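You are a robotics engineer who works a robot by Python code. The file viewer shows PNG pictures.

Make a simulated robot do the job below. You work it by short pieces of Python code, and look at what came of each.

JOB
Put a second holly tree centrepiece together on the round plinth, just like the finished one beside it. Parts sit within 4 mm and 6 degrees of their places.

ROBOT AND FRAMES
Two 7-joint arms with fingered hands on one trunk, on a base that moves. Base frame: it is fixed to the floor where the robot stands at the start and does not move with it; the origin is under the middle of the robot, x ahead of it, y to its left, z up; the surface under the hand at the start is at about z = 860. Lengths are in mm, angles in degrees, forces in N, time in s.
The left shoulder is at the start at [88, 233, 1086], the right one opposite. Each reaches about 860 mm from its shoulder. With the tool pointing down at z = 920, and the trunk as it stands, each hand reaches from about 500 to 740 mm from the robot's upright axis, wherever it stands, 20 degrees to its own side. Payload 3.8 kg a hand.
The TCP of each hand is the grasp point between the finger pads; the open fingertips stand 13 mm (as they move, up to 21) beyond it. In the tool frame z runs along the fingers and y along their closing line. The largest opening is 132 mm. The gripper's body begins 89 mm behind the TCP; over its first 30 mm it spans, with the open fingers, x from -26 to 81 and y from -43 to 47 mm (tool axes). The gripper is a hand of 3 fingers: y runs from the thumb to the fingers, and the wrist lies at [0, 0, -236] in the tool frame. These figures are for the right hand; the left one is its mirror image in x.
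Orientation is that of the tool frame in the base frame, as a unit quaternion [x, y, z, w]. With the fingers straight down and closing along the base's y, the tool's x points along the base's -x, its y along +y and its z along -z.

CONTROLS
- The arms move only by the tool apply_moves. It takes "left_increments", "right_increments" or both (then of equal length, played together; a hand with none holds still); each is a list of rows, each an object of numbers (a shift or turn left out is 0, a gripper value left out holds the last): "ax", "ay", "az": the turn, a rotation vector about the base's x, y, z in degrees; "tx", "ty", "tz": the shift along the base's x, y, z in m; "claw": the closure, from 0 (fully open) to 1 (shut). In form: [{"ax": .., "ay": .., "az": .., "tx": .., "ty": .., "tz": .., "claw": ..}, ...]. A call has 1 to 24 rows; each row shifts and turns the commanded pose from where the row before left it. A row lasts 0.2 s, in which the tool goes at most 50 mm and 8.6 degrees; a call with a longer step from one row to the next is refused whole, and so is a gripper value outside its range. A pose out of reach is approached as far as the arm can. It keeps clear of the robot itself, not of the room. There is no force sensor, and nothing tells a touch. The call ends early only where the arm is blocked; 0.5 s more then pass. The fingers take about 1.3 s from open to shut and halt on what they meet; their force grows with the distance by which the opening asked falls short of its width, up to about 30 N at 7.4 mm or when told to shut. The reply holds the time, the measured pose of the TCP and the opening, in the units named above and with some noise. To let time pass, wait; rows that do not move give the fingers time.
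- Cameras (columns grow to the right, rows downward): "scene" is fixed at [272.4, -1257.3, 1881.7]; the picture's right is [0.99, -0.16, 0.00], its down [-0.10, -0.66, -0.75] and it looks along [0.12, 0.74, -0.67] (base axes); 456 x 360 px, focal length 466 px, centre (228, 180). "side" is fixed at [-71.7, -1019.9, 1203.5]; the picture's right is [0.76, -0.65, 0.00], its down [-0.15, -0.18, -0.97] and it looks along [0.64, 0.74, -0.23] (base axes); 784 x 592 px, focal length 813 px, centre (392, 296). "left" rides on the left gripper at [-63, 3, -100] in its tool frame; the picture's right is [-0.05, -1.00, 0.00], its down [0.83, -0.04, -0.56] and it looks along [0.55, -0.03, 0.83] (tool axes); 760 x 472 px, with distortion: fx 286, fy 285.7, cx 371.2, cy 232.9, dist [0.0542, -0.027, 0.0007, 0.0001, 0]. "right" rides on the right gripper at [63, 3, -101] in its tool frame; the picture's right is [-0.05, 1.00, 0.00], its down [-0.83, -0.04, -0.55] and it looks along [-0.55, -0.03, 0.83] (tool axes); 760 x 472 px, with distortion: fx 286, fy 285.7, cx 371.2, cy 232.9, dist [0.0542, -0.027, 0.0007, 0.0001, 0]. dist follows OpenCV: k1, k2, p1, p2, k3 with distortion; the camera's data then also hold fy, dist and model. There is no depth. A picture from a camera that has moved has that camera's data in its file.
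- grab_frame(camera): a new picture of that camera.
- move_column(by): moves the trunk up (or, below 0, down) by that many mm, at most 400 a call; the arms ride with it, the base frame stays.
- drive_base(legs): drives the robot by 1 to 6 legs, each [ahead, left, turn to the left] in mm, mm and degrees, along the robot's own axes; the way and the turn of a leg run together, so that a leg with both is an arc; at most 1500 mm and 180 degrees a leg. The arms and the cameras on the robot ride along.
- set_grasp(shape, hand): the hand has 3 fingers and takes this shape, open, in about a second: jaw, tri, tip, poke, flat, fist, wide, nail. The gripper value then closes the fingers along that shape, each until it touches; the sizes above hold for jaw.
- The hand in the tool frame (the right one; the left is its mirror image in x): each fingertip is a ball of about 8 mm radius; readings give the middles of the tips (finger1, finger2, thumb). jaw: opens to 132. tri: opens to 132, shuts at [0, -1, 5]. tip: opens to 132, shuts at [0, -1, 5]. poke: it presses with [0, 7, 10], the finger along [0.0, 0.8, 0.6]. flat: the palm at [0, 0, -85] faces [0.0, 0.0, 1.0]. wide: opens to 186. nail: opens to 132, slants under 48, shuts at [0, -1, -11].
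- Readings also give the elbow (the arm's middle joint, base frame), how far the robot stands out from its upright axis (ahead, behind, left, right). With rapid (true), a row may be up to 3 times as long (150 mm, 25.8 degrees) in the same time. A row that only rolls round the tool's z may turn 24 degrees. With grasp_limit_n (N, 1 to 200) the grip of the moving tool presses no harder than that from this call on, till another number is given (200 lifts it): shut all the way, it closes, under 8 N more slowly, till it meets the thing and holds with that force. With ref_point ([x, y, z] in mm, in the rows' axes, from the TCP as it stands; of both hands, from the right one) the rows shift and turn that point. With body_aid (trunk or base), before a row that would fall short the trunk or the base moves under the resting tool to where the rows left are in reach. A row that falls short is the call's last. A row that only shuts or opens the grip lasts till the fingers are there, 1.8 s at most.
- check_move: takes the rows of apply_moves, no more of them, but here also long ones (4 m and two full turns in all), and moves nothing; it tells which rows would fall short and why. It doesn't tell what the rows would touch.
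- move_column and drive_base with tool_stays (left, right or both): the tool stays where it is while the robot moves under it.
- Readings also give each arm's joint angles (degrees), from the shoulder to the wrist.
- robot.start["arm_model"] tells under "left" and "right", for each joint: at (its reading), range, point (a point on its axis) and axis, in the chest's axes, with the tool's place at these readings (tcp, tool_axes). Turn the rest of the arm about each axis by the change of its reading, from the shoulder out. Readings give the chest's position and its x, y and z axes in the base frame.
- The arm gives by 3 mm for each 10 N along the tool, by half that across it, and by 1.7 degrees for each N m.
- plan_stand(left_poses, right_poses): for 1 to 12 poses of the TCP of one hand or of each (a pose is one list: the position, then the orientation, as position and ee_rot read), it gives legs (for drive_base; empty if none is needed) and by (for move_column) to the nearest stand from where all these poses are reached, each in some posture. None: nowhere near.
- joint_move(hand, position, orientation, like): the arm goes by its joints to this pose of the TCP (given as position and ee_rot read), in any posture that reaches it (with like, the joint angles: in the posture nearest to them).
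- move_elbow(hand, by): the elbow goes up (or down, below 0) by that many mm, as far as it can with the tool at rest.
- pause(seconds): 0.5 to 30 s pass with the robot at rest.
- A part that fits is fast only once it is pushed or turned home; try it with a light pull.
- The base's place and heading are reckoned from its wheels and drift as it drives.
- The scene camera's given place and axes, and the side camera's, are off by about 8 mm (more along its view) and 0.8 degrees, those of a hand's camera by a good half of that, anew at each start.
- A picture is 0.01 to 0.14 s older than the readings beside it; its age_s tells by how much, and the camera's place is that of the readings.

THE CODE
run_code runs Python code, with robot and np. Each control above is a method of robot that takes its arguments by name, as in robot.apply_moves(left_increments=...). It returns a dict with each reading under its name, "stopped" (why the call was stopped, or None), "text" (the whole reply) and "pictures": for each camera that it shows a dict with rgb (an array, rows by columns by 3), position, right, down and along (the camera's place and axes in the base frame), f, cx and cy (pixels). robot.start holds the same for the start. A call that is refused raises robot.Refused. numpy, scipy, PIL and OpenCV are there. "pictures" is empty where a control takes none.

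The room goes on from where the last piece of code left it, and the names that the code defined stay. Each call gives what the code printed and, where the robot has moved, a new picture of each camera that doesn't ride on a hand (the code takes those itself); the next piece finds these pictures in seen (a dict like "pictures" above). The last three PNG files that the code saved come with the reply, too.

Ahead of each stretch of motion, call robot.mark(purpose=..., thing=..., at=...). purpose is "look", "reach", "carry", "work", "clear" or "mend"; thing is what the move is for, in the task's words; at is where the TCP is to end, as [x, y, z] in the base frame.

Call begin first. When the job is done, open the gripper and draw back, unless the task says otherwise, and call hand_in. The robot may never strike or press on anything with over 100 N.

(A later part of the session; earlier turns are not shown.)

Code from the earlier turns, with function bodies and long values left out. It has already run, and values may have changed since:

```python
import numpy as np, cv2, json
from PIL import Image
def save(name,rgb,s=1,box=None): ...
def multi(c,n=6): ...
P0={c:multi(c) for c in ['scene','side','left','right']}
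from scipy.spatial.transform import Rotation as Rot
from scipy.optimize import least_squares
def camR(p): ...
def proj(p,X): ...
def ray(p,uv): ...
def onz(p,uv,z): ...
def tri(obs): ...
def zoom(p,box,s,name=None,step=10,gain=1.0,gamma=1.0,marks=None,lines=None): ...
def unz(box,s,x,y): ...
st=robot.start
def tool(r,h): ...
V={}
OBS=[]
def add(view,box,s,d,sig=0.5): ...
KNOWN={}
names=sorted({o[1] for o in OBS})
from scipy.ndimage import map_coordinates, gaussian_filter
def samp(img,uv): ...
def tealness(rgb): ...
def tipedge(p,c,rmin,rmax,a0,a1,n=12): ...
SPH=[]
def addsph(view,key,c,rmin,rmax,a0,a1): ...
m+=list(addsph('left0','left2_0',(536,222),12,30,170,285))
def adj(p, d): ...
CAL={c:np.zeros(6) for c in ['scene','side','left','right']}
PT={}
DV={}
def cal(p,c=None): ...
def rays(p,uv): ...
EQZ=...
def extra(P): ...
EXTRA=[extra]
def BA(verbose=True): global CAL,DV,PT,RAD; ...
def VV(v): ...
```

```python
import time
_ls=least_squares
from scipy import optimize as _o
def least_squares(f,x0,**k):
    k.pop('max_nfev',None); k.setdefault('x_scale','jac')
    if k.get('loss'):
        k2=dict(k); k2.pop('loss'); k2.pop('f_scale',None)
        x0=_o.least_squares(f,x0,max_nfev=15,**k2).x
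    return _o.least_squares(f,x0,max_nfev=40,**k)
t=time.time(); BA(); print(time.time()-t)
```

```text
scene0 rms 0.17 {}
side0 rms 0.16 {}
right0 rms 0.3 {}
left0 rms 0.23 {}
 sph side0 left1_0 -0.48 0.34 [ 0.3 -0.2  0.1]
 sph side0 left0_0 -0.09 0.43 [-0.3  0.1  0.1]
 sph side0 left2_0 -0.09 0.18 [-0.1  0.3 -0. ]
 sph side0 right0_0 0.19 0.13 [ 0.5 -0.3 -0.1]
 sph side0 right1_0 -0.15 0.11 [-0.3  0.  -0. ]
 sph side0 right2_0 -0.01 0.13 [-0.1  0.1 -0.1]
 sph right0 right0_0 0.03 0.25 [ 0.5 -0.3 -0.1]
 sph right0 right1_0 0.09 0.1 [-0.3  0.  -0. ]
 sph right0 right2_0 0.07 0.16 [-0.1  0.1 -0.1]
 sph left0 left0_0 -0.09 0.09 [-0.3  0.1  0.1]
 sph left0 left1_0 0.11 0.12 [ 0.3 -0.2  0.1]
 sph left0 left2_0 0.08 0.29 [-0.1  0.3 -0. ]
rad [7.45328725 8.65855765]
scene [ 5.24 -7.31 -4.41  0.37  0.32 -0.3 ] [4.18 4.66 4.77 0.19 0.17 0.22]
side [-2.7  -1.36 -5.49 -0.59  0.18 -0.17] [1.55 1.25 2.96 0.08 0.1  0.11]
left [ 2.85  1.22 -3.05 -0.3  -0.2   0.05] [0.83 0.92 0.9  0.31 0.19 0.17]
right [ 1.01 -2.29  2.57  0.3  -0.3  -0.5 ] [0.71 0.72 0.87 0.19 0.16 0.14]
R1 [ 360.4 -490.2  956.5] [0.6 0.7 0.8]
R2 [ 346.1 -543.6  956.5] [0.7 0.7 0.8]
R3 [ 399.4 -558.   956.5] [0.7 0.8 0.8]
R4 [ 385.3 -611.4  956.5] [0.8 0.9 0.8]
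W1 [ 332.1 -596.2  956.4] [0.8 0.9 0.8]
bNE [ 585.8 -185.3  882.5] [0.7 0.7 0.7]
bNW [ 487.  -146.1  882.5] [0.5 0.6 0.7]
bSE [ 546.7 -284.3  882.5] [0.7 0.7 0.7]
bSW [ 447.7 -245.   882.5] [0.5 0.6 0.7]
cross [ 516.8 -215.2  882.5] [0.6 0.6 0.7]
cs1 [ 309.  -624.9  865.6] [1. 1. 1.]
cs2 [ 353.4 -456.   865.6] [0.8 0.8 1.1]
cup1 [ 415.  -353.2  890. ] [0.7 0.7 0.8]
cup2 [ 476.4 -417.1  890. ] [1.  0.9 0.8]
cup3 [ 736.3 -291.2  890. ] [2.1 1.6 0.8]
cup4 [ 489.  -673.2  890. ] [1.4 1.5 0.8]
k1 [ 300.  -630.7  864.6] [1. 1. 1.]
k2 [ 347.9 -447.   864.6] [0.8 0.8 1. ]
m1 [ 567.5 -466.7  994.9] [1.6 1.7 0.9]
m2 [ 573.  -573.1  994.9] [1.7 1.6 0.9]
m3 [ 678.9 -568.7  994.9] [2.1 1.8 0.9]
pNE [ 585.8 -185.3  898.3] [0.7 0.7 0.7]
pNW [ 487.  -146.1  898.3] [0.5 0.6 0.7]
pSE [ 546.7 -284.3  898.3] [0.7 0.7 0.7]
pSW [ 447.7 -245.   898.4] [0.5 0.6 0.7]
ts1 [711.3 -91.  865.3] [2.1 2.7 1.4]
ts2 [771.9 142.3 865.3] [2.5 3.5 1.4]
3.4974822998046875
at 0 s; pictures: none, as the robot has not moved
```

```python
np.set_printoptions(suppress=True,precision=1,linewidth=160)
S,SC,L0,R0=VV('side0'),VV('scene0'),VV('left0'),VV('right0')
c=PT['cross']
def loc(X,c,ang):
    a=np.radians(ang); d=np.asarray(X)-c
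    return np.array([d[0]*np.cos(a)+d[1]*np.sin(a),-d[0]*np.sin(a)+d[1]*np.cos(a),X[2]])
angP=np.degrees(np.arctan2(*(PT['pNE']-c)[1::-1]))-45; print('plinth angle',angP,np.linalg.norm((PT['pNE']-c)[:2]))
for xy in [(722,168),(752,189),(992,67),(957,113),(861,40),(829,20)]:
    X=onz(L0,unz((400,0),4,*xy),882.5); print(X,loc(X,c,angP))
for xy in [(822,464),(1026,444),(886,428),(912,426),(937,485),(963,484)]:
    X=onz(S,unz((175,275),6,*xy),882.5); print('s',X,loc(X,c,angP))
for xy in [(92,60),(130,380),(280,605),(600,715),(1000,610),(1400,260)]:
    X=onz(L0,unz((400,0),4,*xy),882.5); print('rim',np.linalg.norm((X-c)[:2]))
# batten
for a,b in [((262,573),(308,320)),((630,596),(803,260))]:
    print('batten',tri([(SC,unz((205,100),10,*a)),(S,unz((175,275),6,*b))]))
for a,b in [((380,425),(368,182)),((540,443),(368,182)),((281,360),(172,181)),((672,312),(615,97)),((540,443),(580,160)),((425,240),(245,112))]:
    print('ring',tri([(SC,unz((205,100),10,*a)),(S,unz((175,275),6,*b))]))
zoom(P0['side'],(175,275,320,340),10,'a.png',gamma=.6,gain=1.2)
zoom(P0['scene'],(222,112,285,165),20,'b.png',gamma=.6,gain=1.1)
zoom(P0['scene'],(285,80,335,180),14,'c.png',gamma=.8)
```

```text
plinth angle -21.605023469731954 75.20345321533262
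[ 497.1 -204.2  882.5] [-22.4   3.  882.5]
[ 494.8 -209.8  882.5] [-22.5  -3.1 882.5]
[ 511.3 -237.4  882.5] [  3.1 -22.6 882.5]
[ 505.6 -235.2  882.5] [ -3.1 -22.7 882.5]
[ 513.  -217.   882.5] [ -2.9  -3.1 882.5]
[ 515.  -211.4  882.5] [ -3.1   2.8 882.5]
s [ 496.3 -206.8  882.5] [-22.2   0.2 882.5]
s [ 537.9 -224.   882.5] [ 22.8  -0.4 882.5]
s [ 521.6 -195.2  882.5] [ -2.9  20.3 882.5]
s [ 526.8 -197.7  882.5] [  2.8  19.9 882.5]
s [ 506.4 -234.1  882.5] [ -2.7 -21.4 882.5]
s [ 511.  -237.1  882.5] [  2.6 -22.5 882.5]
rim 106.07945823711538
rim 106.21555034563325
rim 105.19132831802311
rim 105.30184070394913
rim 106.65901156567053
rim 105.26095602105713
batten (array([496.6,  12. , 865.4]), [[0.1, 0.0], [0.0, -0.0]])
batten (array([622.7, -19.8, 865. ]), [[0.1, 0.1], [-0.2, -0.2]])
ring (array([549.8,  72.9, 879.4]), [[0.1, 0.0], [-0.1, -0.1]])
ring (array([601.4, 120.4, 849.8]), [[-4.9, -4.1], [13.2, 6.5]])
ring (array([522. , 126.6, 873.3]), [[-0.0, -0.1], [0.3, 0.1]])
ring (array([673.8, 143. , 868.8]), [[-0.2, -0.3], [0.8, 0.4]])
ring (array([604.5,  54.9, 879.4]), [[-0.1, -0.1], [0.4, 0.2]])
ring (array([591.3, 210. , 864.6]), [[-0.3, -0.3], [1.0, 0.5]])
at 0 s; pictures: a.png, b.png, c.png
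```

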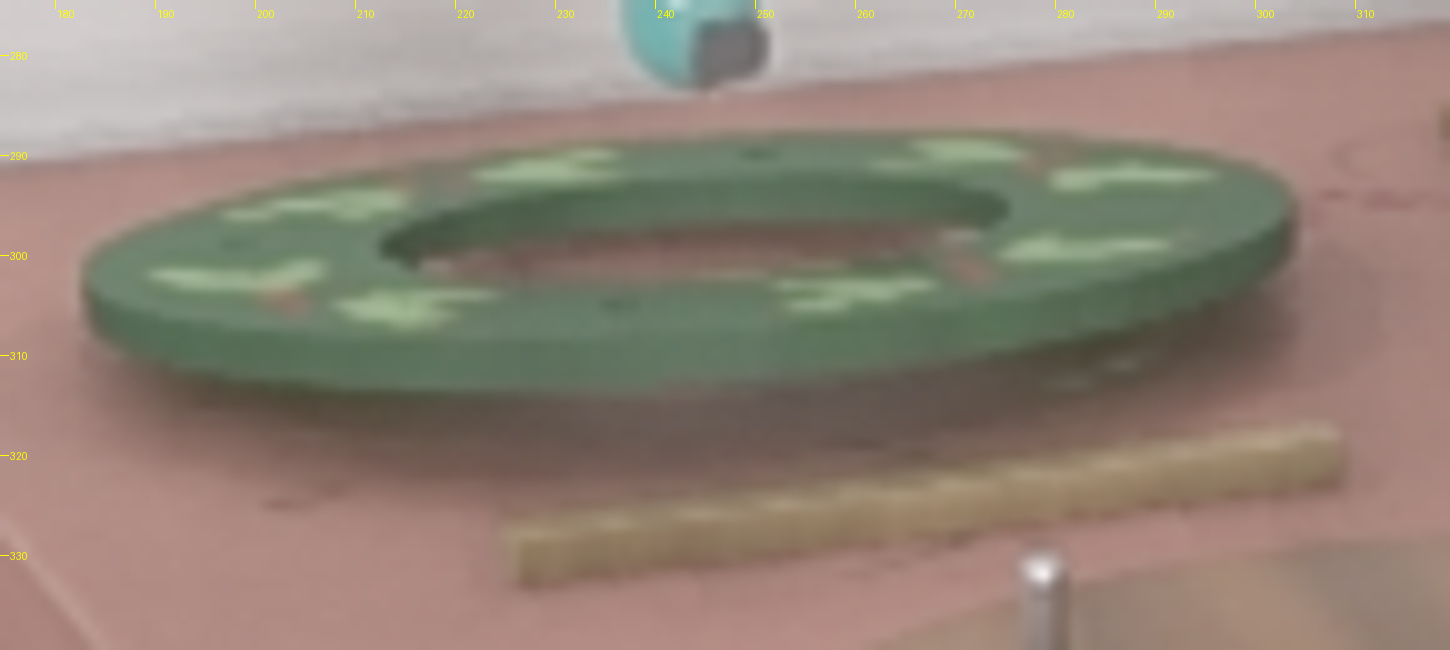

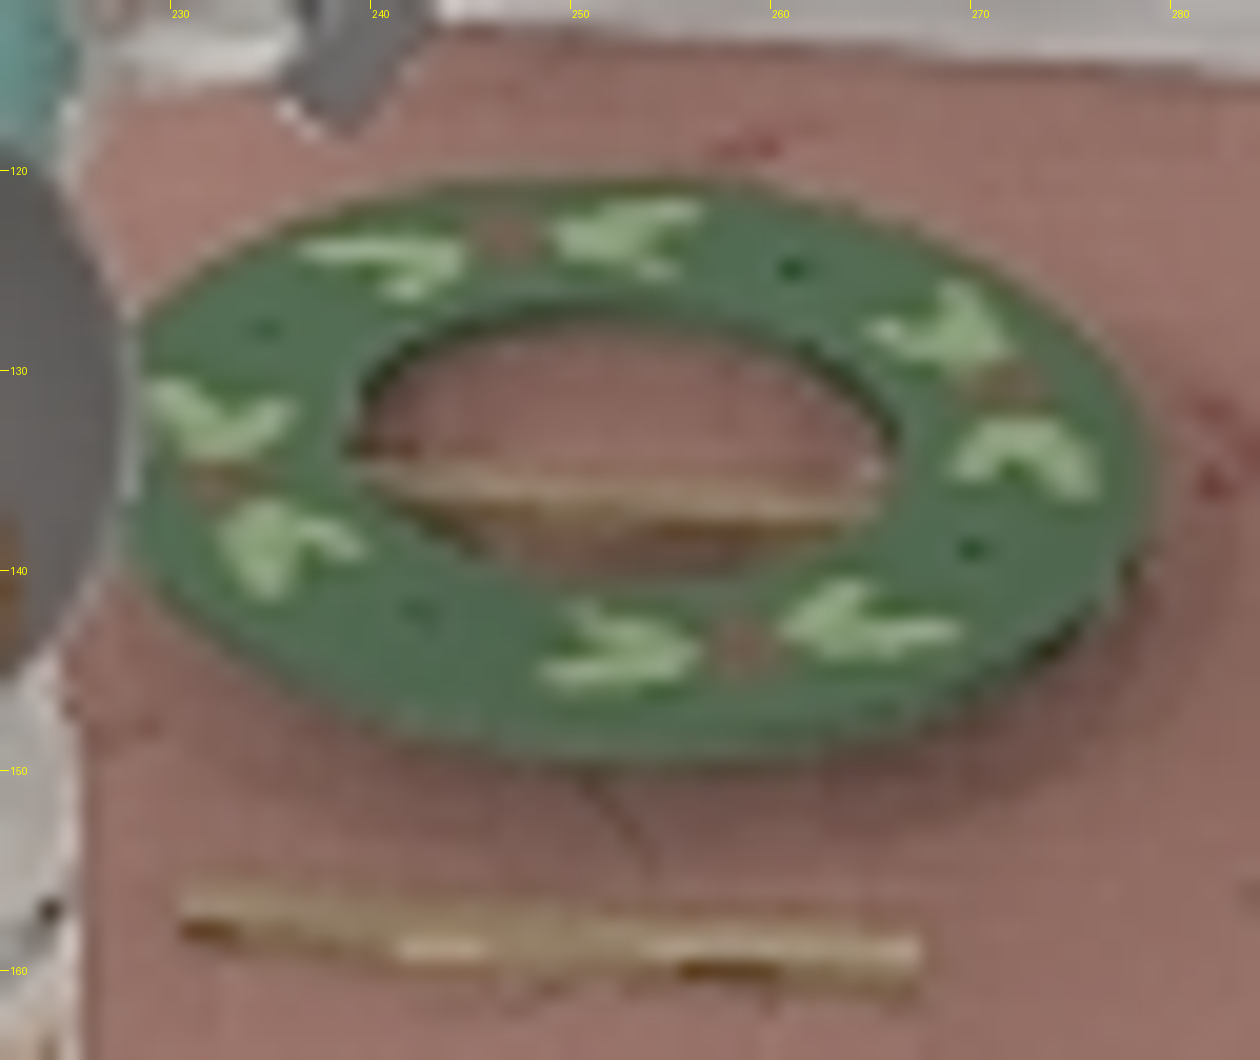

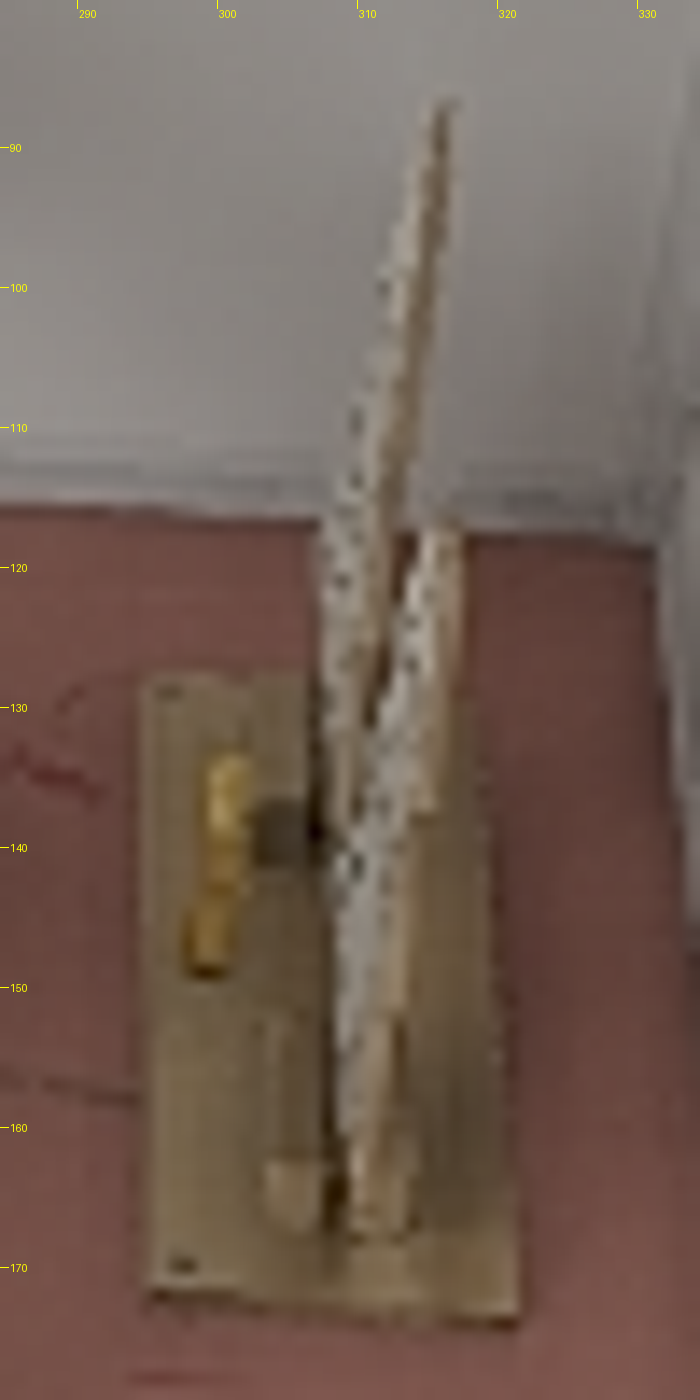

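```python
def onplane(p,uv,P0_,n):
    d=ray(p,uv); n=np.asarray(n,float); return p['position']+d*((np.asarray(P0_)-p['position'])@n)/(d@n)
def u(a): a=np.radians(a); return np.array([np.cos(a),np.sin(a),0.])
cm=(PT['m1']+PT['m3'])/2; am=2.7
print(cm)
for n,xy in dict(tl=(540,360),tr=(588,360),t1r=(675,638),t1l=(428,587),n1r=(618,631),t2r=(708,826),t2l=(376,746),n2r=(648,818),t3r=(742,1021),t3l=(331,900)).items():
    X=onplane(S,unz((440,140),4,*xy),cm-2.6*u(am),u(am)); print('B',n,loc(X,cm,am))
for n,xy in dict(t3r_back=(755,1017),t1r_back=(688,636)).items():
    X=onplane(S,unz((440,140),4,*xy),cm+2.6*u(am),u(am)); print('B',n,loc(X,cm,am))
for n,xy in dict(top=(574,104),l=(482,177),r=(665,193),ll=(508,301),lr=(620,316)).items():
    X=onplane(S,unz((440,140),4,*xy),cm-4*u(am),u(am)); print('star',n,loc(X,cm,am))
for n,xy in dict(ct=(570,316),cb=(568,357),cl=(545,340),cr=(594,340),top2=(583,104)).items():
    X=onplane(S,unz((440,140),4,*xy),cm,u(40)); print('star',n,loc(X,cm,40))
for n,xy in dict(top=(537,438),topc=(561,438),t1=(477,636),n1=(516,630),t2=(434,823),n2=(477,815),t3=(395,1017),bc=(535,967),trunk=(493,1047)).items():
    X=onplane(S,unz((440,140),4,*xy),cm-2.6*u(am+90),u(am+90)); print('A',n,loc(X,cm,am))
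# model cup / ring heights
m2=PT['m2']; n=u(36)
for nme,xy in dict(wick=(738,155),cone=(737,190),sh_l=(672,232),sh_r=(797,236),rim_l=(619,568),rim_r=(796,578),foot_l=(631,750),foot_r=(772,758),body_l=(625,650),body_r=(790,660)).items():
    X=onplane(S,unz((470,290),6,*xy),m2,n); print('m2',nme,loc(X,m2,36))
c4=PT['cup4']; n=u(32)
for nme,xy in dict(rim_l=(823,1105),rim_r=(1030,1121),body_l=(822,1200),body_r=(1012,1220),foot_l=(827,1300),foot_r=(995,1315)).items():
    X=onplane(S,unz((470,290),6,*xy),c4,n); print('cup4',nme,loc(X,c4,32))
c4=PT['R4']; n=u(42)
for nme,xy in dict(wick=(1021,307),cone=(1020,350),sh_l=(945,405),sh_r=(1096,410),hole_l=(924,818),hole_r=(1086,826),bl=(938,800),br=(1079,805)).items():
    X=onplane(S,unz((320,360),6,*xy),c4,n); print('R4',nme,loc(X,c4,42))
# rack panels
print('B tip',tri([(SC,unz((285,80),14,445,100)),(S,unz((315,160),8,323,73))]))
print('A top near',tri([(SC,unz((285,80),14,448,530)),(S,unz((315,160),8,666,300))]))
print('A t3 near',tri([(SC,unz((285,80),14,365,1235)),(S,unz((315,160),8,755,1078))]))
print('A t1 near',tri([(SC,unz((285,80),14,428,812)),(S,unz((315,160),8,712,565))]))
print('star base',tri([(SC,unz((285,80),14,205,962)),(S,unz((315,160),8,316,1115))]))
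print('star top',tri([(SC,unz((285,80),14,232,765)),(S,unz((315,160),8,314,816))]))
```

```text
[ 623.2 -517.7  994.9]
B tl [  -2.6    6.5 1066.4]
B tr [  -2.6   -8.1 1068.2]
B t1r [ -2.6 -39.  999.8]
B t1l [ -2.6  38.  999.8]
B n1r [ -2.6 -22.2 998.5]
B t2r [ -2.6 -52.5 952.3]
B t2l [ -2.6  52.8 951.4]
B n2r [ -2.6 -34.9 950.4]
B t3r [ -2.6 -66.4 902.8]
B t3l [ -2.6  65.9 902.6]
B t3r_back [  2.6 -67.1 902.7]
B t1r_back [  2.6 -39.7 999.6]
star top [  -4.    -0.1 1133.3]
star l [  -4.    26.6 1112.6]
star r [  -4.   -28.2 1113.1]
star ll [  -4.    16.4 1081. ]
star lr [  -4.   -17.6 1080.9]
star ct [   0.    -0.1 1078.5]
star cb [  -0.    -0.3 1067.7]
star cl [  -0.     5.9 1072. ]
star cr [   0.    -6.6 1072.4]
star top2 [   0.    -0.1 1133.1]
A top [ -15.5   -2.6 1048.6]
A topc [  -4.5   -2.6 1047.2]
A t1 [-37.5  -2.6 999.6]
A n1 [-20.   -2.6 998.2]
A t2 [-52.1  -2.6 952.3]
A n2 [-33.   -2.6 950.4]
A t3 [-64.9  -2.6 902.4]
A bc [ -1.4  -2.6 900.2]
A trunk [-19.3  -2.6 881.8]
m2 wick [  0.   -0.1 994.7]
m2 cone [ -0.   -0.3 988.8]
m2 sh_l [  0.    9.6 981. ]
m2 sh_r [  0.  -10.2 981.7]
m2 rim_l [  0.   14.7 922.2]
m2 rim_r [  0.  -13.9 922.9]
m2 foot_l [  0.  11. 890.]
m2 foot_r [  0.  -12.1 890.8]
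m2 body_l [  0.   13.  907.8]
m2 body_r [  0.  -13.8 908.5]
cup4 rim_l [  0.   14.1 889. ]
cup4 rim_r [ -0.  -14.1 890.8]
cup4 body_l [ -0.   13.3 874.3]
cup4 body_r [ -0.  -12.8 875.2]
cup4 foot_l [ -0.   11.5 858.7]
cup4 foot_r [ -0.  -11.6 860.1]
R4 wick [ -0.    0.1 956.7]
R4 cone [  0.    0.1 950.5]
R4 sh_l [ -0.    9.9 942. ]
R4 sh_r [  0.  -10.4 942.4]
R4 hole_l [ -0.   11.  880.5]
R4 hole_r [ -0.  -11.3 880.8]
R4 bl [  0.    9.1 883.3]
R4 br [ -0.  -10.2 883.9]
B tip (array([ 804.4,   89.6, 1076. ]), [[-0.0, -0.1], [0.2, 0.1]])
A top near (array([ 767.2,  -58.4, 1047.2]), [[1.1, 1.1], [-2.6, -1.7]])
A t3 near (array([ 740.5, -126. ,  902.1]), [[-0.5, -0.7], [1.7, 1.0]])
A t1 near (array([755.2, -92.4, 997.3]), [[0.0, -0.0], [0.1, 0.0]])
star base (array([749.4,  25.2, 865.3]), [[0.0, -0.1], [0.2, 0.0]])
star top (array([748. ,  22.7, 930.1]), [[-0.1, -0.2], [0.4, 0.2]])
at 0 s; pictures: none, as the robot has not moved
```

```python
def ortho(p,c,z,half,s,ang=0,gamma=.7,gain=1.2):
    g=np.arange(-half,half,1/s); a=np.radians(ang)
    # picture: up = +x(local), left = +y(local)
    yy,xx=np.meshgrid(-g,-g)
    X=np.stack([c[0]+xx*np.cos(a)-yy*np.sin(a),c[1]+xx*np.sin(a)+yy*np.cos(a),np.full_like(xx,z)],-1)
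    uv=proj(p,X.reshape(-1,3)).reshape(len(g),len(g),2).astype(np.float32)
    im=cv2.remap(np.asarray(p['rgb'],np.float32),uv[...,0],uv[...,1],cv2.INTER_CUBIC)
    return (np.clip((np.clip(im,0,255)/255)**gamma*gain,0,1)*255).astype(np.uint8)
row1=np.hstack([ortho(p,cm,882.5,115,2,am,.6,1.3) for p in (S,SC,R0)])
row2=np.hstack([ortho(p,PT['cross'],882.5,115,2,angP,.6,1.3) for p in (S,SC,R0)])
Image.fromarray(np.vstack([row1,row2])).save('a.png')
def Rdown(yaw):  # fingers straight down; yaw 0 = start orientation
    return Rot.from_euler('z',yaw,degrees=True)*Rot.from_quat([0,1,0,0])
def pose(p,R): return [float(x) for x in p]+[float(x) for x in R.as_quat()]
def ps(l=None,r=None):
    k={}
    if l: k['left_poses']=l
    if r: k['right_poses']=r
    o=robot.plan_stand(**k); print(o['text']); return o
o=ps(l=[pose((590,62,880),Rdown(0)),pose((500,-290,895),Rdown(0))])
o=ps(l=[pose((762,-55,1025),Rdown(75.4)),pose((762,-55,1070),Rdown(75.4)),pose((804,90,1040),Rdown(75.4)),pose((804,90,1080),Rdown(75.4)),pose((517,-215,1240),Rdown(68.4)),pose((517,-215,1030),Rdown(-21.6))])
o=ps(r=[pose((736,-291,880),Rdown(0)),pose((489,-673,880),Rdown(0)),pose((415,-353,880),Rdown(0)),pose((346,-544,935),Rdown(0)),pose((487,-146,910),Rdown(0))])
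print(o.keys())
```

```text
legs: [[150.0, -150.0, 0.0]]
by: 0.0
legs: [[300.0, -75.0, 0.0]]
by: 100.0
legs: [[150.0, -75.0, 0.0], [0.0, 0.0, 15.0]]
by: -200.0
dict_keys(['stopped', 'text', 'legs', 'by', 'pictures'])
at 0 s; pictures: scene, side, a.png
```

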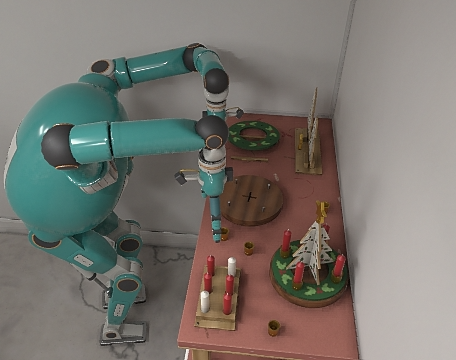

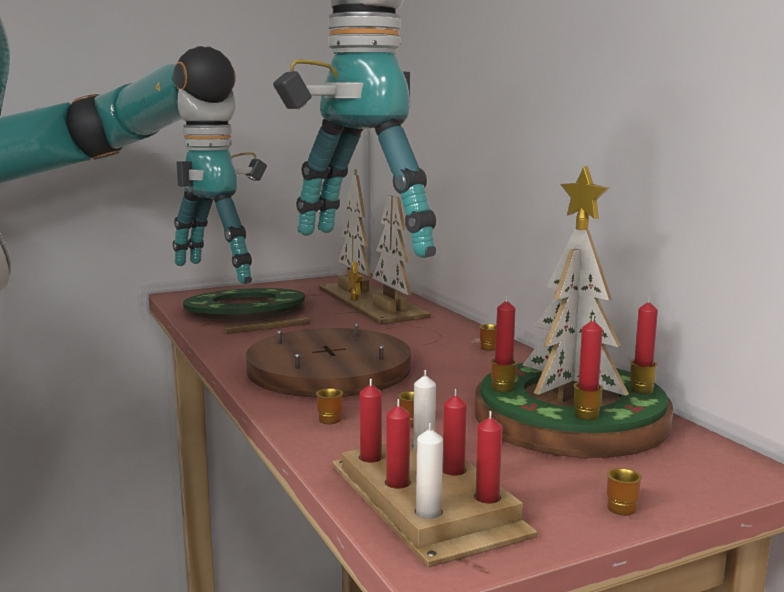

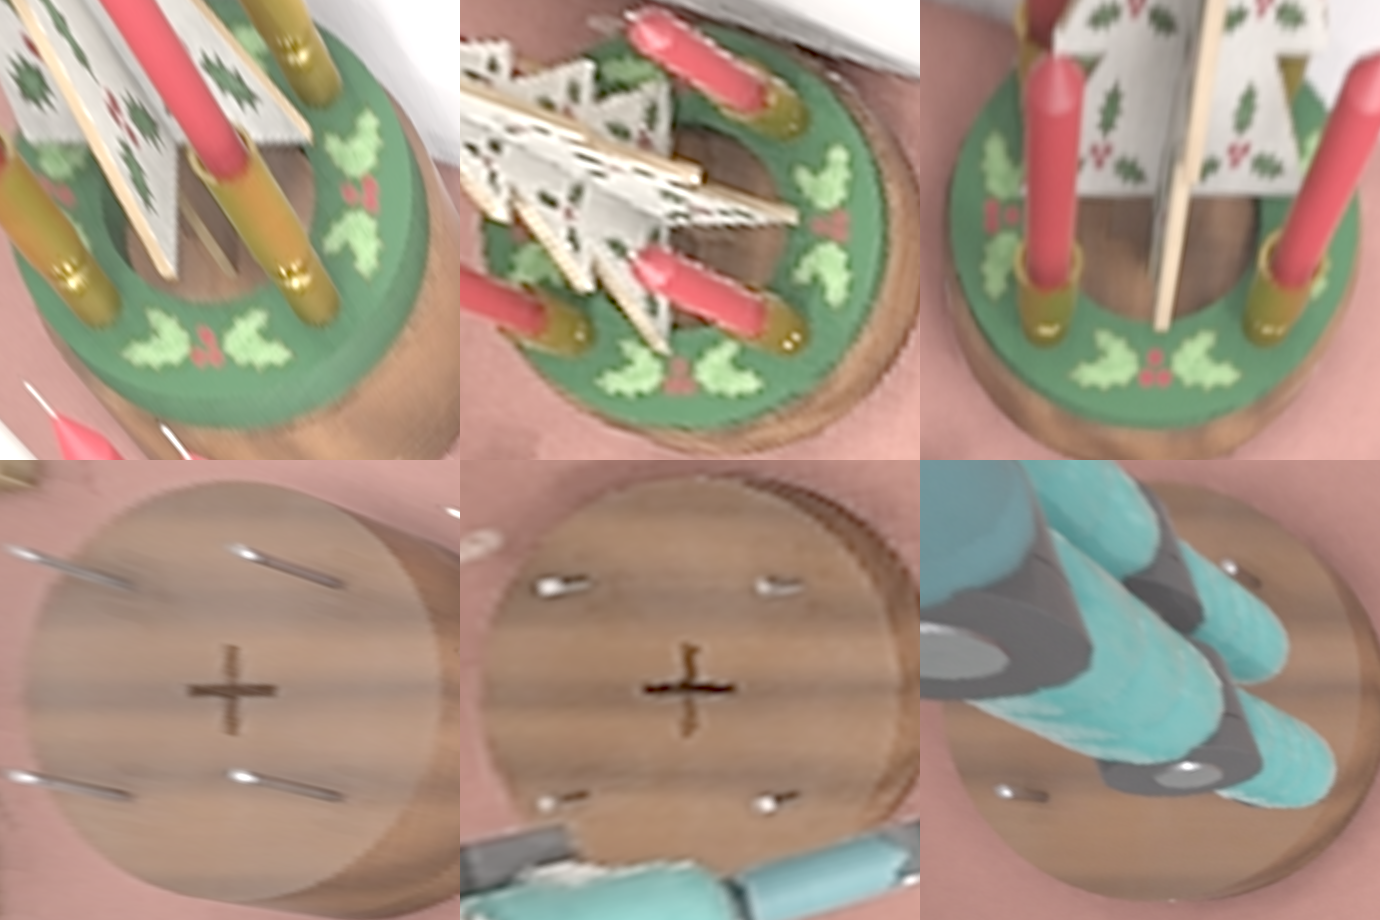

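```python
ZT=858.6
for nme,p,uv in [('far-back',SC,(330.5,118)),('far edge',SC,(243,112.5)),('far-front',S,(149,294)),('near-front',SC,(178,341)),('near-back',SC,(357,352)),('back',SC,(339,190)),('back',S,(784,476)),('near-front',S,(385,585)),('front',L0,(0,50)),('front',L0,(759,283)),('wallfloor',L0,(225,130)),('wallfloor',L0,(215,340))]:
    print(nme,onz(p,uv,ZT if nme!='wallfloor' else 0))
# ring fit from holes and berries
hs={'scene0':[(793,268),(266,329),(972,549),(420,611)],'side0':[(757,153),(236,244),None,(617,304)]}
ob=[]
for i,(a,b) in enumerate(zip(hs['scene0'],hs['side0'])):
    o=[(SC,unz((222,112),20,*a))]
    if b: o.append((S,unz((175,275),10,*b)))
    ob.append(o)
    if b: print(i,tri(o))
def ringpts(x,r,angs,z=0):
    R=Rot.from_rotvec(np.radians([x[3],x[4],0]))*Rot.from_euler('z',x[5],degrees=True)
    a=np.radians(angs); return x[:3]+R.apply(np.stack([r*np.cos(a),r*np.sin(a),np.full(len(a),z)],1))
def f(x):
    H=ringpts(x,75.2,np.array([0,90,270,180.])); r=[]
    for i,o in enumerate(ob):
        for p,uv in o: r+=list(proj(p,H[i])[0]-uv)
    return np.array(r)
s=_o.least_squares(f,[597,133,871,-5,0,50]); RING=s.x; print(RING,s.fun)
aa=np.linspace(0,360,73)
zoom(S,(175,275,320,340),10,'a.png',gamma=.6,gain=1.2,lines=[proj(S,ringpts(RING,100,aa)),proj(S,ringpts(RING,100,aa,-8)),proj(S,ringpts(RING,50,aa))])
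zoom(SC,(222,112,285,165),20,'b.png',gamma=.6,gain=1.1,lines=[proj(SC,ringpts(RING,100,aa)),proj(SC,ringpts(RING,100,aa,-8)),proj(SC,ringpts(RING,50,aa))])
print('low',ringpts(RING,100,aa,-8)[:,2].min(),ringpts(RING,100,aa,-8)[:,2].max())
print('batten2',onz(SC,unz((222,112),20,380,475),865.5),onz(SC,unz((222,112),20,860,510),865.5))
AM=st['arm_model']
def fk(h,q):
    m=AM[h]; R=np.eye(3); t=np.zeros(3); pts=[]
    for i in range(7):
        pts.append(R@np.array(m['point'][i])+t)
        a=np.array(m['axis'][i]); a=a/np.linalg.norm(a); p=np.array(m['point'][i])
        Ri=Rot.from_rotvec(a*np.radians(q[i]-m['at'][i])).as_matrix()
        t=R@(p-Ri@p)+t; R=R@Ri
    return R@np.array(m['tcp'])+t, R@np.array(m['tool_axes']).T, np.array(pts)
CH0=(np.array(st['chest position']),np.array(st['chest axes']).T)
for h in ['left','right']:
    p,R,pts=fk(h,st[h+'_joint angles']); print(CH0[0]+CH0[1]@p,(CH0[1]@R).round(2)); print(CH0[0]+pts@CH0[1].T)
```

```text
far-back [928.6 205.5 858.6]
far edge [592.7 294.6 858.6]
far-front [511.8 305.8 858.6]
near-front [ 258.3 -661.8  858.6]
near-back [ 674.4 -754.6  858.6]
back [ 821.3 -204.1  858.6]
back [ 657.2 -737.5  858.6]
near-front [ 261.9 -626.   858.6]
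front [476.8 173.  858.6]
front [ 294.7 -513.6  858.6]
wallfloor [183.7 441.3   0. ]
wallfloor [-1072.6   787.1     0. ]
0 (array([643.3, 184.4, 868.4]), [[0.1, 0.1], [-0.1, -0.1]])
1 (array([539.2, 176.8, 870.4]), [[0.0, -0.0], [0.0, -0.0]])
3 (array([549.8,  72.1, 879.6]), [[0.1, 0.1], [-0.2, -0.2]])
[596.6 128.  873.8  -5.1   1.2  50.6] [ 0.3 -0.  -0.1  0.1 -0.1  0.1 -0.  -0.1  0.3 -0.1 -0.   0.3 -0.1 -0.1]
low 856.7278609402964 874.9709486464236
batten2 [553.6 134.1 865.5] [640.  110.1 865.5]
[431.8 -82.8 988. ] [[-1.  0. -0.]
 [ 0.  1. -0.]
 [ 0. -0. -1.]]
[[  59.5  173.8 1065.9]
 [  88.1  233.2 1086.3]
 [ 183.   234.  1104.9]
 [ 403.5  207.  1154.6]
 [ 432.3  115.  1180.7]
 [ 431.8  -82.5 1224.3]
 [ 431.9  -82.6 1169.3]]
[ 371.1 -472.8 1088.2] [[-1.  0.  0.]
 [ 0.  1. -0.]
 [-0. -0. -1.]]
[[  59.5 -174.  1065.9]
 [  75.5 -241.1 1064.7]
 [  65.9 -305.1 1136.6]
 [  73.  -456.4 1306.5]
 [ 168.8 -475.  1327.3]
 [ 371.1 -472.7 1324.5]
 [ 371.1 -472.7 1269.6]]
at 0 s; pictures: a.png, b.png
```

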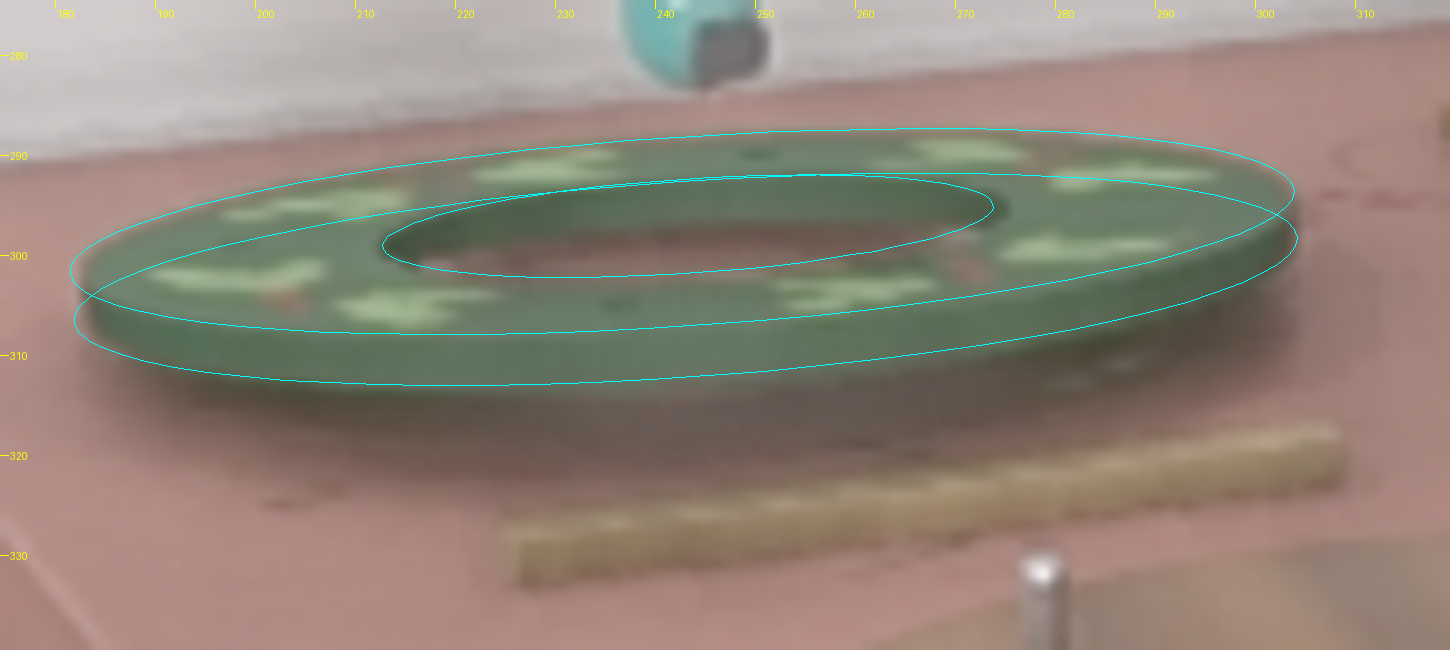

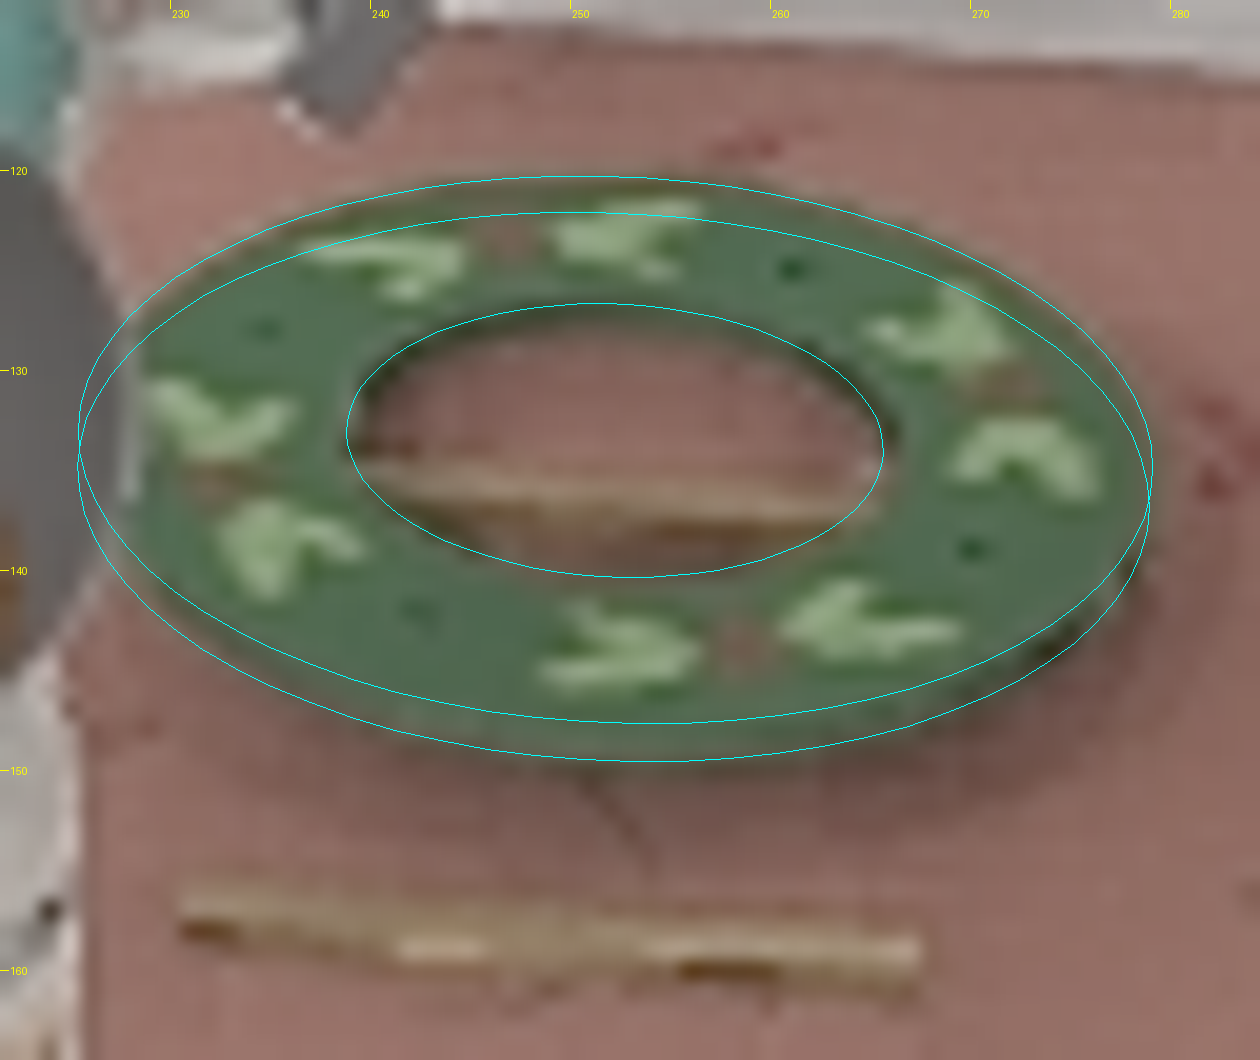

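```python
AX={h:np.array(AM[h]['axis'])/np.linalg.norm(AM[h]['axis'],axis=1)[:,None] for h in AM}
PP={h:np.array(AM[h]['point']) for h in AM}; Q0={h:np.array(AM[h]['at']) for h in AM}; RG={h:np.array(AM[h]['range']) for h in AM}
def rod(a,th):
    K=np.array([[0,-a[2],a[1]],[a[2],0,-a[0]],[-a[1],a[0],0]]); return np.eye(3)+np.sin(th)*K+(1-np.cos(th))*K@K
def fkj(h,q):
    R=np.eye(3); t=np.zeros(3); pts=np.zeros((7,3)); ax=np.zeros((7,3)); dq=np.radians(q-Q0[h])
    for i in range(7):
        p=PP[h][i]; pts[i]=R@p+t; ax[i]=R@AX[h][i]
        Ri=rod(AX[h][i],dq[i]); t=R@(p-Ri@p)+t; R=R@Ri
    P=R@np.array(AM[h]['tcp'])+t
    J=np.vstack([np.cross(ax,P-pts).T,ax.T*200])
    return P,R@np.array(AM[h]['tool_axes']).T,pts,J
def chest(b,ch=CH0):
    Rz=Rot.from_euler('z',b[2],degrees=True).as_matrix()
    return np.array([b[0],b[1],0])+Rz@ch[0],Rz@ch[1]
def ik(h,p,R,C,q0,it=80,center=0.3):
    pt=C[1].T@(np.asarray(p,float)-C[0]); Rt=C[1].T@R.as_matrix(); q=np.array(q0,float)
    lo,hi=RG[h].T
    for k in range(it):
        P,Rc,pts,J=fkj(h,q)
        e=np.concatenate([pt-P,200*Rot.from_matrix(Rt@Rc.T).as_rotvec()])
        n=np.linalg.norm(e); e2=e*min(1,80/max(n,1e-9))
        Ji=J.T@np.linalg.inv(J@J.T+25*np.eye(6))
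        g=np.radians(np.maximum(0,30-(q-lo))-np.maximum(0,30-(hi-q)))*center
        if k>it-8: g*=0
        q=np.clip(q+np.degrees(Ji@e2+(np.eye(7)-Ji@J)@g),lo,hi)
    P,Rc,pts,J=fkj(h,q)
    err=np.linalg.norm(np.concatenate([pt-P,200*Rot.from_matrix(Rt@Rc.T).as_rotvec()]))
    return q,err,np.minimum(q-lo,hi-q).min(),C[0]+C[1]@pts[3]
QS={'left':Q0['left'],'right':Q0['right']}
def show(h,n,p,yaw,b,q0=None):
    q,e,m,el=ik(h,p,Rdown(yaw),chest(b),QS[h] if q0 is None else q0,it=50)
    print(f'{h[0]} {n:8s} yaw{yaw:5.0f} err{e:6.1f} marg{m:5.1f}',q.round(0),'elbow',el.round(0))
for b in [(0,0,0),(130,-120,-15)]:
    print(b)
    for n,p in [('cup1',(415,-353,880)),('cup2',(476,-417,880)),('cup3',(736,-291,880)),('cup4',(489,-673,880)),('R1',(360,-490,935)),('R2',(346,-544,935)),('R4',(385,-611,935)),('NE',(586,-185,912)),('SW',(448,-245,912)),('NW',(487,-146,912)),('ring',(580,55,876))]:
        show('right',n,p,0,b)
    for n,p,y in [('ring',(580,55,876),-13),('ringpl',(468,-272,890),-40),('A',(757,-62,1020),75),('A',(757,-62,1020),-105),('B',(800,89,1085),75),('B',(800,89,1085),-105),('star',(749,25,905),75),('Apl',(517,-215,1020),68),('Bhi',(517,-215,1240),-22),('Bhi',(517,-215,1240),158)]:
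        show('left',n,p,y,b)
```

```text
(0, 0, 0)
r cup1     yaw    0 err   0.0 marg 24.5 [-12. 123.  33. 116. -69.  70. 129.] elbow [ 177. -508. 1209.]
r cup2     yaw    0 err   0.0 marg 21.4 [-28. 126.  43.  96. -66.  71. 112.] elbow [ 201. -500. 1200.]
r cup3     yaw    0 err 312.4 marg  0.0 [-56. 147.  55.  25. -42.  82.  96.] elbow [ 302. -429. 1148.]
r cup4     yaw    0 err   0.0 marg 30.0 [ 118.   92. -117.   45.  -57.   80.   62.] elbow [ 239. -512. 1151.]
r R1       yaw    0 err   0.0 marg 19.6 [ 77. 127. -57. 114. -65.  78. 102.] elbow [  67. -525. 1219.]
r R2       yaw    0 err   0.0 marg 17.1 [ 81. 130. -65. 108. -64.  78.  91.] elbow [  52. -524. 1220.]
r R4       yaw    0 err   0.0 marg 24.3 [ 61. 123. -51.  87. -61.  79.  79.] elbow [ 100. -528. 1212.]
r NE       yaw    0 err 109.3 marg  0.0 [-48. 147.  76.  73. -65.  80. 130.] elbow [ 299. -416. 1187.]
r SW       yaw    0 err   0.0 marg 10.7 [-35. 136.  66. 110. -67.  75. 142.] elbow [ 248. -457. 1215.]
r NW       yaw    0 err  44.8 marg  0.0 [-43. 147.  78.  98. -67.  77. 149.] elbow [ 294. -412. 1203.]
r ring     yaw    0 err 323.1 marg  0.0 [-45. 147.  74.  78. -62.  70. 156.] elbow [ 295. -414. 1197.]
l ring     yaw  -13 err   0.0 marg 29.0 [120.  43. -83.  76. -80.  86. -44.] elbow [ 403.  296. 1128.]
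l ringpl   yaw  -40 err  34.0 marg  0.0 [138. -23. -82.   2. -74.  95. -84.] elbow [ 263.  -38. 1108.]
l A        yaw   75 err 311.9 marg  0.6 [138.  -3. -97.   8. -70. 114. -42.] elbow [ 337.   35. 1147.]
l A        yaw -105 err 163.3 marg 12.5 [ 136.   11.  -84.   28.  -78.  102. -159.] elbow [ 374.  106. 1170.]
l B        yaw   75 err 469.6 marg  0.1 [142.  -2. -96.  30. -81. 115. -50.] elbow [ 331.   34. 1169.]
l B        yaw -105 err 298.3 marg 13.7 [ 135.   57.  -78.   96.  -74.  101. -126.] elbow [ 359.  349. 1220.]
l star     yaw   75 err  95.0 marg 34.5 [124.  34. -88.  53. -74.  81.  27.] elbow [ 407.  245. 1139.]
l Apl      yaw   68 err 146.1 marg  0.0 [147. -23. -90.   2. -65. 111.   7.] elbow [ 247.  -45. 1139.]
l Bhi      yaw  -22 err  91.8 marg  0.0 [160.   0. -71.   8. -71. 115. -54.] elbow [ 271.   31. 1267.]
l Bhi      yaw  158 err 328.0 marg  4.9 [165.  51. -88. 112. -39.  79. 160.] elbow [ 285.  295. 1341.]
(130, -120, -15)
r cup1     yaw    0 err   0.0 marg  3.0 [-34. 144.  70. 133. -72.  66. 158.] elbow [ 284. -598. 1227.]
r cup2     yaw    0 err   0.0 marg  6.9 [-39. 140.  70. 119. -72.  70. 140.] elbow [ 273. -616. 1208.]
r cup3     yaw    0 err 311.4 marg  0.0 [-48. 147.  75.  68. -62.  74. 129.] elbow [ 311. -600. 1186.]
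r cup4     yaw    0 err   0.0 marg 20.8 [-33. 126.  47.  89. -65.  72.  92.] elbow [ 201. -655. 1195.]
r R1       yaw    0 err   0.0 marg  4.8 [ 42. 117.   0. 139. -63.  81. 131.] elbow [ 118. -662. 1207.]
r R2       yaw    0 err   0.0 marg  6.4 [ 75. 125. -41. 138. -63.  78. 116.] elbow [  70. -647. 1222.]
r R4       yaw    0 err   0.0 marg 22.2 [ 62. 122. -34. 122. -65.  79. 104.] elbow [  93. -654. 1217.]
r NE       yaw    0 err 235.3 marg  0.0 [-40. 147.  82.  97. -65.  73. 156.] elbow [ 303. -590. 1217.]
r SW       yaw    0 err  92.1 marg  0.0 [-35. 147.  82. 122. -66.  70. 167.] elbow [ 297. -585. 1231.]
r NW       yaw    0 err 206.1 marg  0.0 [-29. 147.  78. 113. -60.  63. 169.] elbow [ 287. -579. 1250.]
r ring     yaw    0 err 452.1 marg  0.0 [-23. 147.  67. 101. -50.  45. 169.] elbow [ 277. -575. 1262.]
l ring     yaw  -13 err   0.0 marg 12.3 [ 94.  96. -61. 132. -81.  85. -28.] elbow [ 474.  334. 1135.]
l ringpl   yaw  -40 err   0.0 marg 29.8 [125.  33. -78. 110. -80.  85. -12.] elbow [ 584.    3. 1146.]
l A        yaw   75 err   0.0 marg 24.1 [ 142.   63. -104.   74.  -61.   91.   37.] elbow [ 553.  156. 1238.]
l A        yaw -105 err   0.0 marg 23.1 [ 141.   63. -101.   74.  -63.   92. -143.] elbow [ 555.  157. 1233.]
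l B        yaw   75 err   0.0 marg 13.9 [ 147.   70. -112.   56.  -61.  101.   12.] elbow [ 531.  198. 1250.]
l B        yaw -105 err   0.0 marg  5.7 [ 143.   71. -101.   56.  -67.  104. -166.] elbow [ 536.  202. 1237.]
l star     yaw   75 err   0.0 marg 28.2 [117.  77. -84.  90. -77.  87.  38.] elbow [ 547.  246. 1151.]
l Apl      yaw   68 err   0.0 marg 26.8 [143.  50. -82. 107. -60.  88.  80.] elbow [ 555.   82. 1251.]
l Bhi      yaw  -22 err   0.0 marg  0.7 [162.  43. -80.  70. -47. 114. -24.] elbow [ 485.   47. 1336.]
l Bhi      yaw  158 err   0.0 marg  3.3 [167.  43. -88.  70. -43. 111. 152.] elbow [ 470.   52. 1349.]
at 0 s; pictures: none, as the robot has not moved
```

```python
CUR={h:tool(st,h) for h in ['left','right']}
def delta(p0,R0_,p1,R1_):
    d=(np.asarray(p1,float)-p0)/1000; r=np.degrees((R1_*R0_.inv()).as_rotvec())
    return dict(tx=float(d[0]),ty=float(d[1]),tz=float(d[2]),ax=float(r[0]),ay=float(r[1]),az=float(r[2]))
def chk(h,wps,start=None):
    p,R=start or CUR[h]; rows=[]
    for p1,R1 in wps:
        if not isinstance(R1,Rot): R1=Rdown(R1)
        rows.append(delta(p,R,p1,R1)); p,R=np.asarray(p1,float),R1
    o=robot.check_move(**{h+'_increments':rows}); print(h,o['text']); return o
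o=chk('right',[((415,-353,960),0),((415,-353,880),0),((415,-353,960),0),((586,-185,960),0),((586,-185,912),0)])
print(o.keys())
o=chk('right',[((480,-353,960),0),((736,-291,930),0),((736,-291,880),0)])
o=chk('right',[((480,-353,960),0),((700,-291,930),0),((700,-291,880),0)])
o=chk('right',[((489,-673,960),0),((489,-673,880),0)])
o=chk('right',[((346,-544,1000),0),((346,-544,935),0)])
o=chk('left',[((500,0,960),85),((580,55,930),167),((580,55,876),167),((580,55,930),167),((460,-167,930),50),((460,-167,890),50)])
```

```text
right every row is in reach
right fingertips at the last pose, as now bent (base frame): [[575.0, -112.0, 907.0], [599.0, -112.0, 907.0], [587.0, -261.0, 908.0]]
dict_keys(['stopped', 'text', 'every row is in reach', 'right fingertips at the last pose, as now bent (base frame)', 'pictures'])
right right hand would fall short: row 2, 3 (row 2: the arm is stretched; short by 37.0 mm and 0.0 degrees; no clear posture reaches the last pose from here; it does with the base 100.0 mm ahead and 0.0 to the left; it does with the tool turned by [0.0, -30.0, 0.0] degrees about the base axes; with body_aid the robot looks for a place from which the rows are in reach)
right fingertips at the last pose, as now bent (base frame): [[725.0, -218.0, 875.0], [749.0, -218.0, 875.0], [737.0, -367.0, 876.0]]
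right every row is in reach
right fingertips at the last pose, as now bent (base frame): [[689.0, -218.0, 875.0], [713.0, -218.0, 875.0], [701.0, -367.0, 876.0]]
right every row is in reach
right fingertips at the last pose, as now bent (base frame): [[478.0, -600.0, 875.0], [502.0, -600.0, 875.0], [490.0, -749.0, 876.0]]
right every row is in reach
right fingertips at the last pose, as now bent (base frame): [[335.0, -471.0, 930.0], [359.0, -471.0, 930.0], [347.0, -620.0, 931.0]]
left every row is in reach
left fingertips at the last pose, as now bent (base frame): [[411.0, -111.0, 885.0], [396.0, -129.0, 885.0], [518.0, -216.0, 887.0]]
at 0 s; pictures: scene, side
```

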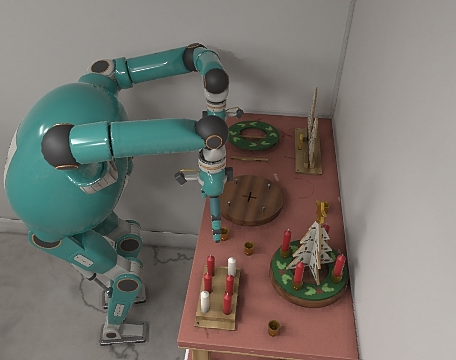

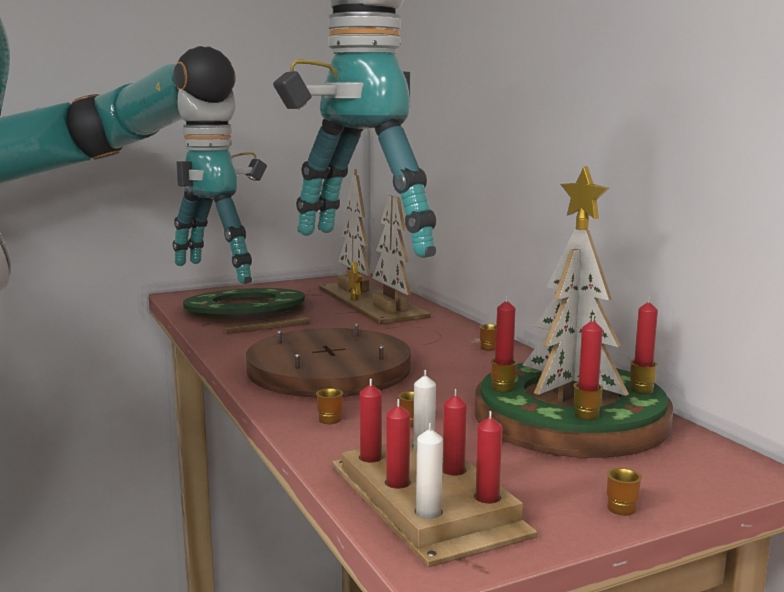

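```python
def chkb(h,wps,b,quiet=True):
    Rz=Rot.from_euler('z',-b[2],degrees=True); w=[]
    for p,R in wps:
        if not isinstance(R,Rot): R=Rdown(R)
        w.append((Rz.apply(np.array(p,float)-[b[0],b[1],0]),Rz*R))
    p,R=CUR[h]; rows=[]
    for p1,R1 in w: rows.append(delta(p,R,p1,R1)); p,R=p1,R1
    o=robot.check_move(**{h+'_increments':rows}); print('  ',h,o['text'].split('\n')[0][:260])
def Rtilt(yaw,tau):  # lean about the closing line; tau>0 puts the wrist toward the direction 'yaw'
    return Rot.from_rotvec(u(yaw+90)*np.radians(tau))*Rdown(yaw)
print(Rtilt(0,30).apply([0,0,-236]))
for b in [(110,-100,-15),(120,-60,-15),(100,-130,-20)]:
    print(b)
    chkb('right',[((415,-353,960),0),((415,-353,880),0),((415,-353,960),0),((448,-245,912),0),((476,-417,930),0),((476,-417,880),0),((487,-146,912),0),((586,-185,912),0),((736,-291,930),0),((736,-291,880),0)],b)
    chkb('right',[((360,-490,1000),0),((360,-490,935),0),((346,-544,935),0),((385,-611,935),0),((489,-673,880),0),((487,-146,1010),0)],b)
    chkb('left',[((500,0,960),85),((580,55,930),167),((580,55,876),167),((580,55,930),167),((460,-167,930),50),((460,-167,890),50)],b)
    chkb('left',[((600,-100,1060),40),((757,-62,1070),75),((757,-62,1015),75),((517,-215,1100),68),((517,-215,1015),68),((517,-215,1100),68),((795,70,1080),Rtilt(75.4,-45)),((795,70,1020),Rtilt(75.4,-45)),((650,-70,1220),Rtilt(25,-45)),((500,-208,1220),Rtilt(-21.6,-45)),((500,-208,1020),Rtilt(-21.6,-45)),((749,25,1000),75),((749,25,905),75),((517,-215,1135),-22)],b)
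zoom(P0['scene'],(0,30,240,360),4,'a.png',step=20)
for uv in [(150,332),(148,296)]: print('toe',onz(SC,uv,20))
for uv in [(320,158),(372,160)]: print('toeL',onz(L0,uv,20))
```

```text
[118.   -0.  204.4]
(110, -100, -15)
   right right hand would fall short: row 4, 5, 7, 8, 9, 10 (row 4: joint 2 at its end (1 is at the shoulder); short by 76.0 mm and 0.0 degrees; another posture of the arm reaches the last pose; with body_aid the robot looks for a place from which the rows are in reach
   right right hand would fall short: row 6 (row 6: the arm would meet the other arm; short by 227.0 mm and 0.0 degrees; the last pose is in reach with the trunk moved by -50.0 mm; with body_aid the robot looks for a place from which the rows are in reach)
   left every row is in reach
   left every row is in reach
(120, -60, -15)
   right right hand would fall short: row 4, 7, 8, 9, 10 (row 4: joint 2 at its end (1 is at the shoulder); short by 33.0 mm and 0.0 degrees; another posture of the arm reaches the last pose; with body_aid the robot looks for a place from which the rows are in reach)
   right right hand would fall short: row 6 (row 6: the arm would meet the other arm; short by 182.0 mm and 0.0 degrees; the last pose is in reach with the trunk moved by -50.0 mm; with body_aid the robot looks for a place from which the rows are in reach)
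   left every row is in reach
   left every row is in reach
(100, -130, -20)
   right right hand would fall short: row 1, 2, 3, 4, 5, 6, 7, 8, 9, 10 (row 1: the arm would meet the other arm; short by 32.0 mm and 2.0 degrees; no clear posture reaches the last pose from here; it does with the base 0.0 mm ahead and 200.0 to the left; it does with 
   right right hand would fall short: row 6 (row 6: the arm would meet the other arm; short by 291.0 mm and 0.0 degrees; the last pose is in reach with the trunk moved by -150.0 mm; with body_aid the robot looks for a place from which the rows are in reach)
   left every row is in reach
   left left hand would fall short: row 11 (row 11: joint 4, 6 at its end (1 is at the shoulder); short by 8.0 mm and 0.0 degrees; another posture of the arm reaches the last pose; with body_aid the robot looks for a place from which the rows are in reach)
toe [ 123.4 -116.1   20. ]
toe [120.2  74.5  20. ]
toeL [105.9  98.   20. ]
toeL [ 108.7 -100.9   20. ]
at 0 s; pictures: scene, side, a.png
```

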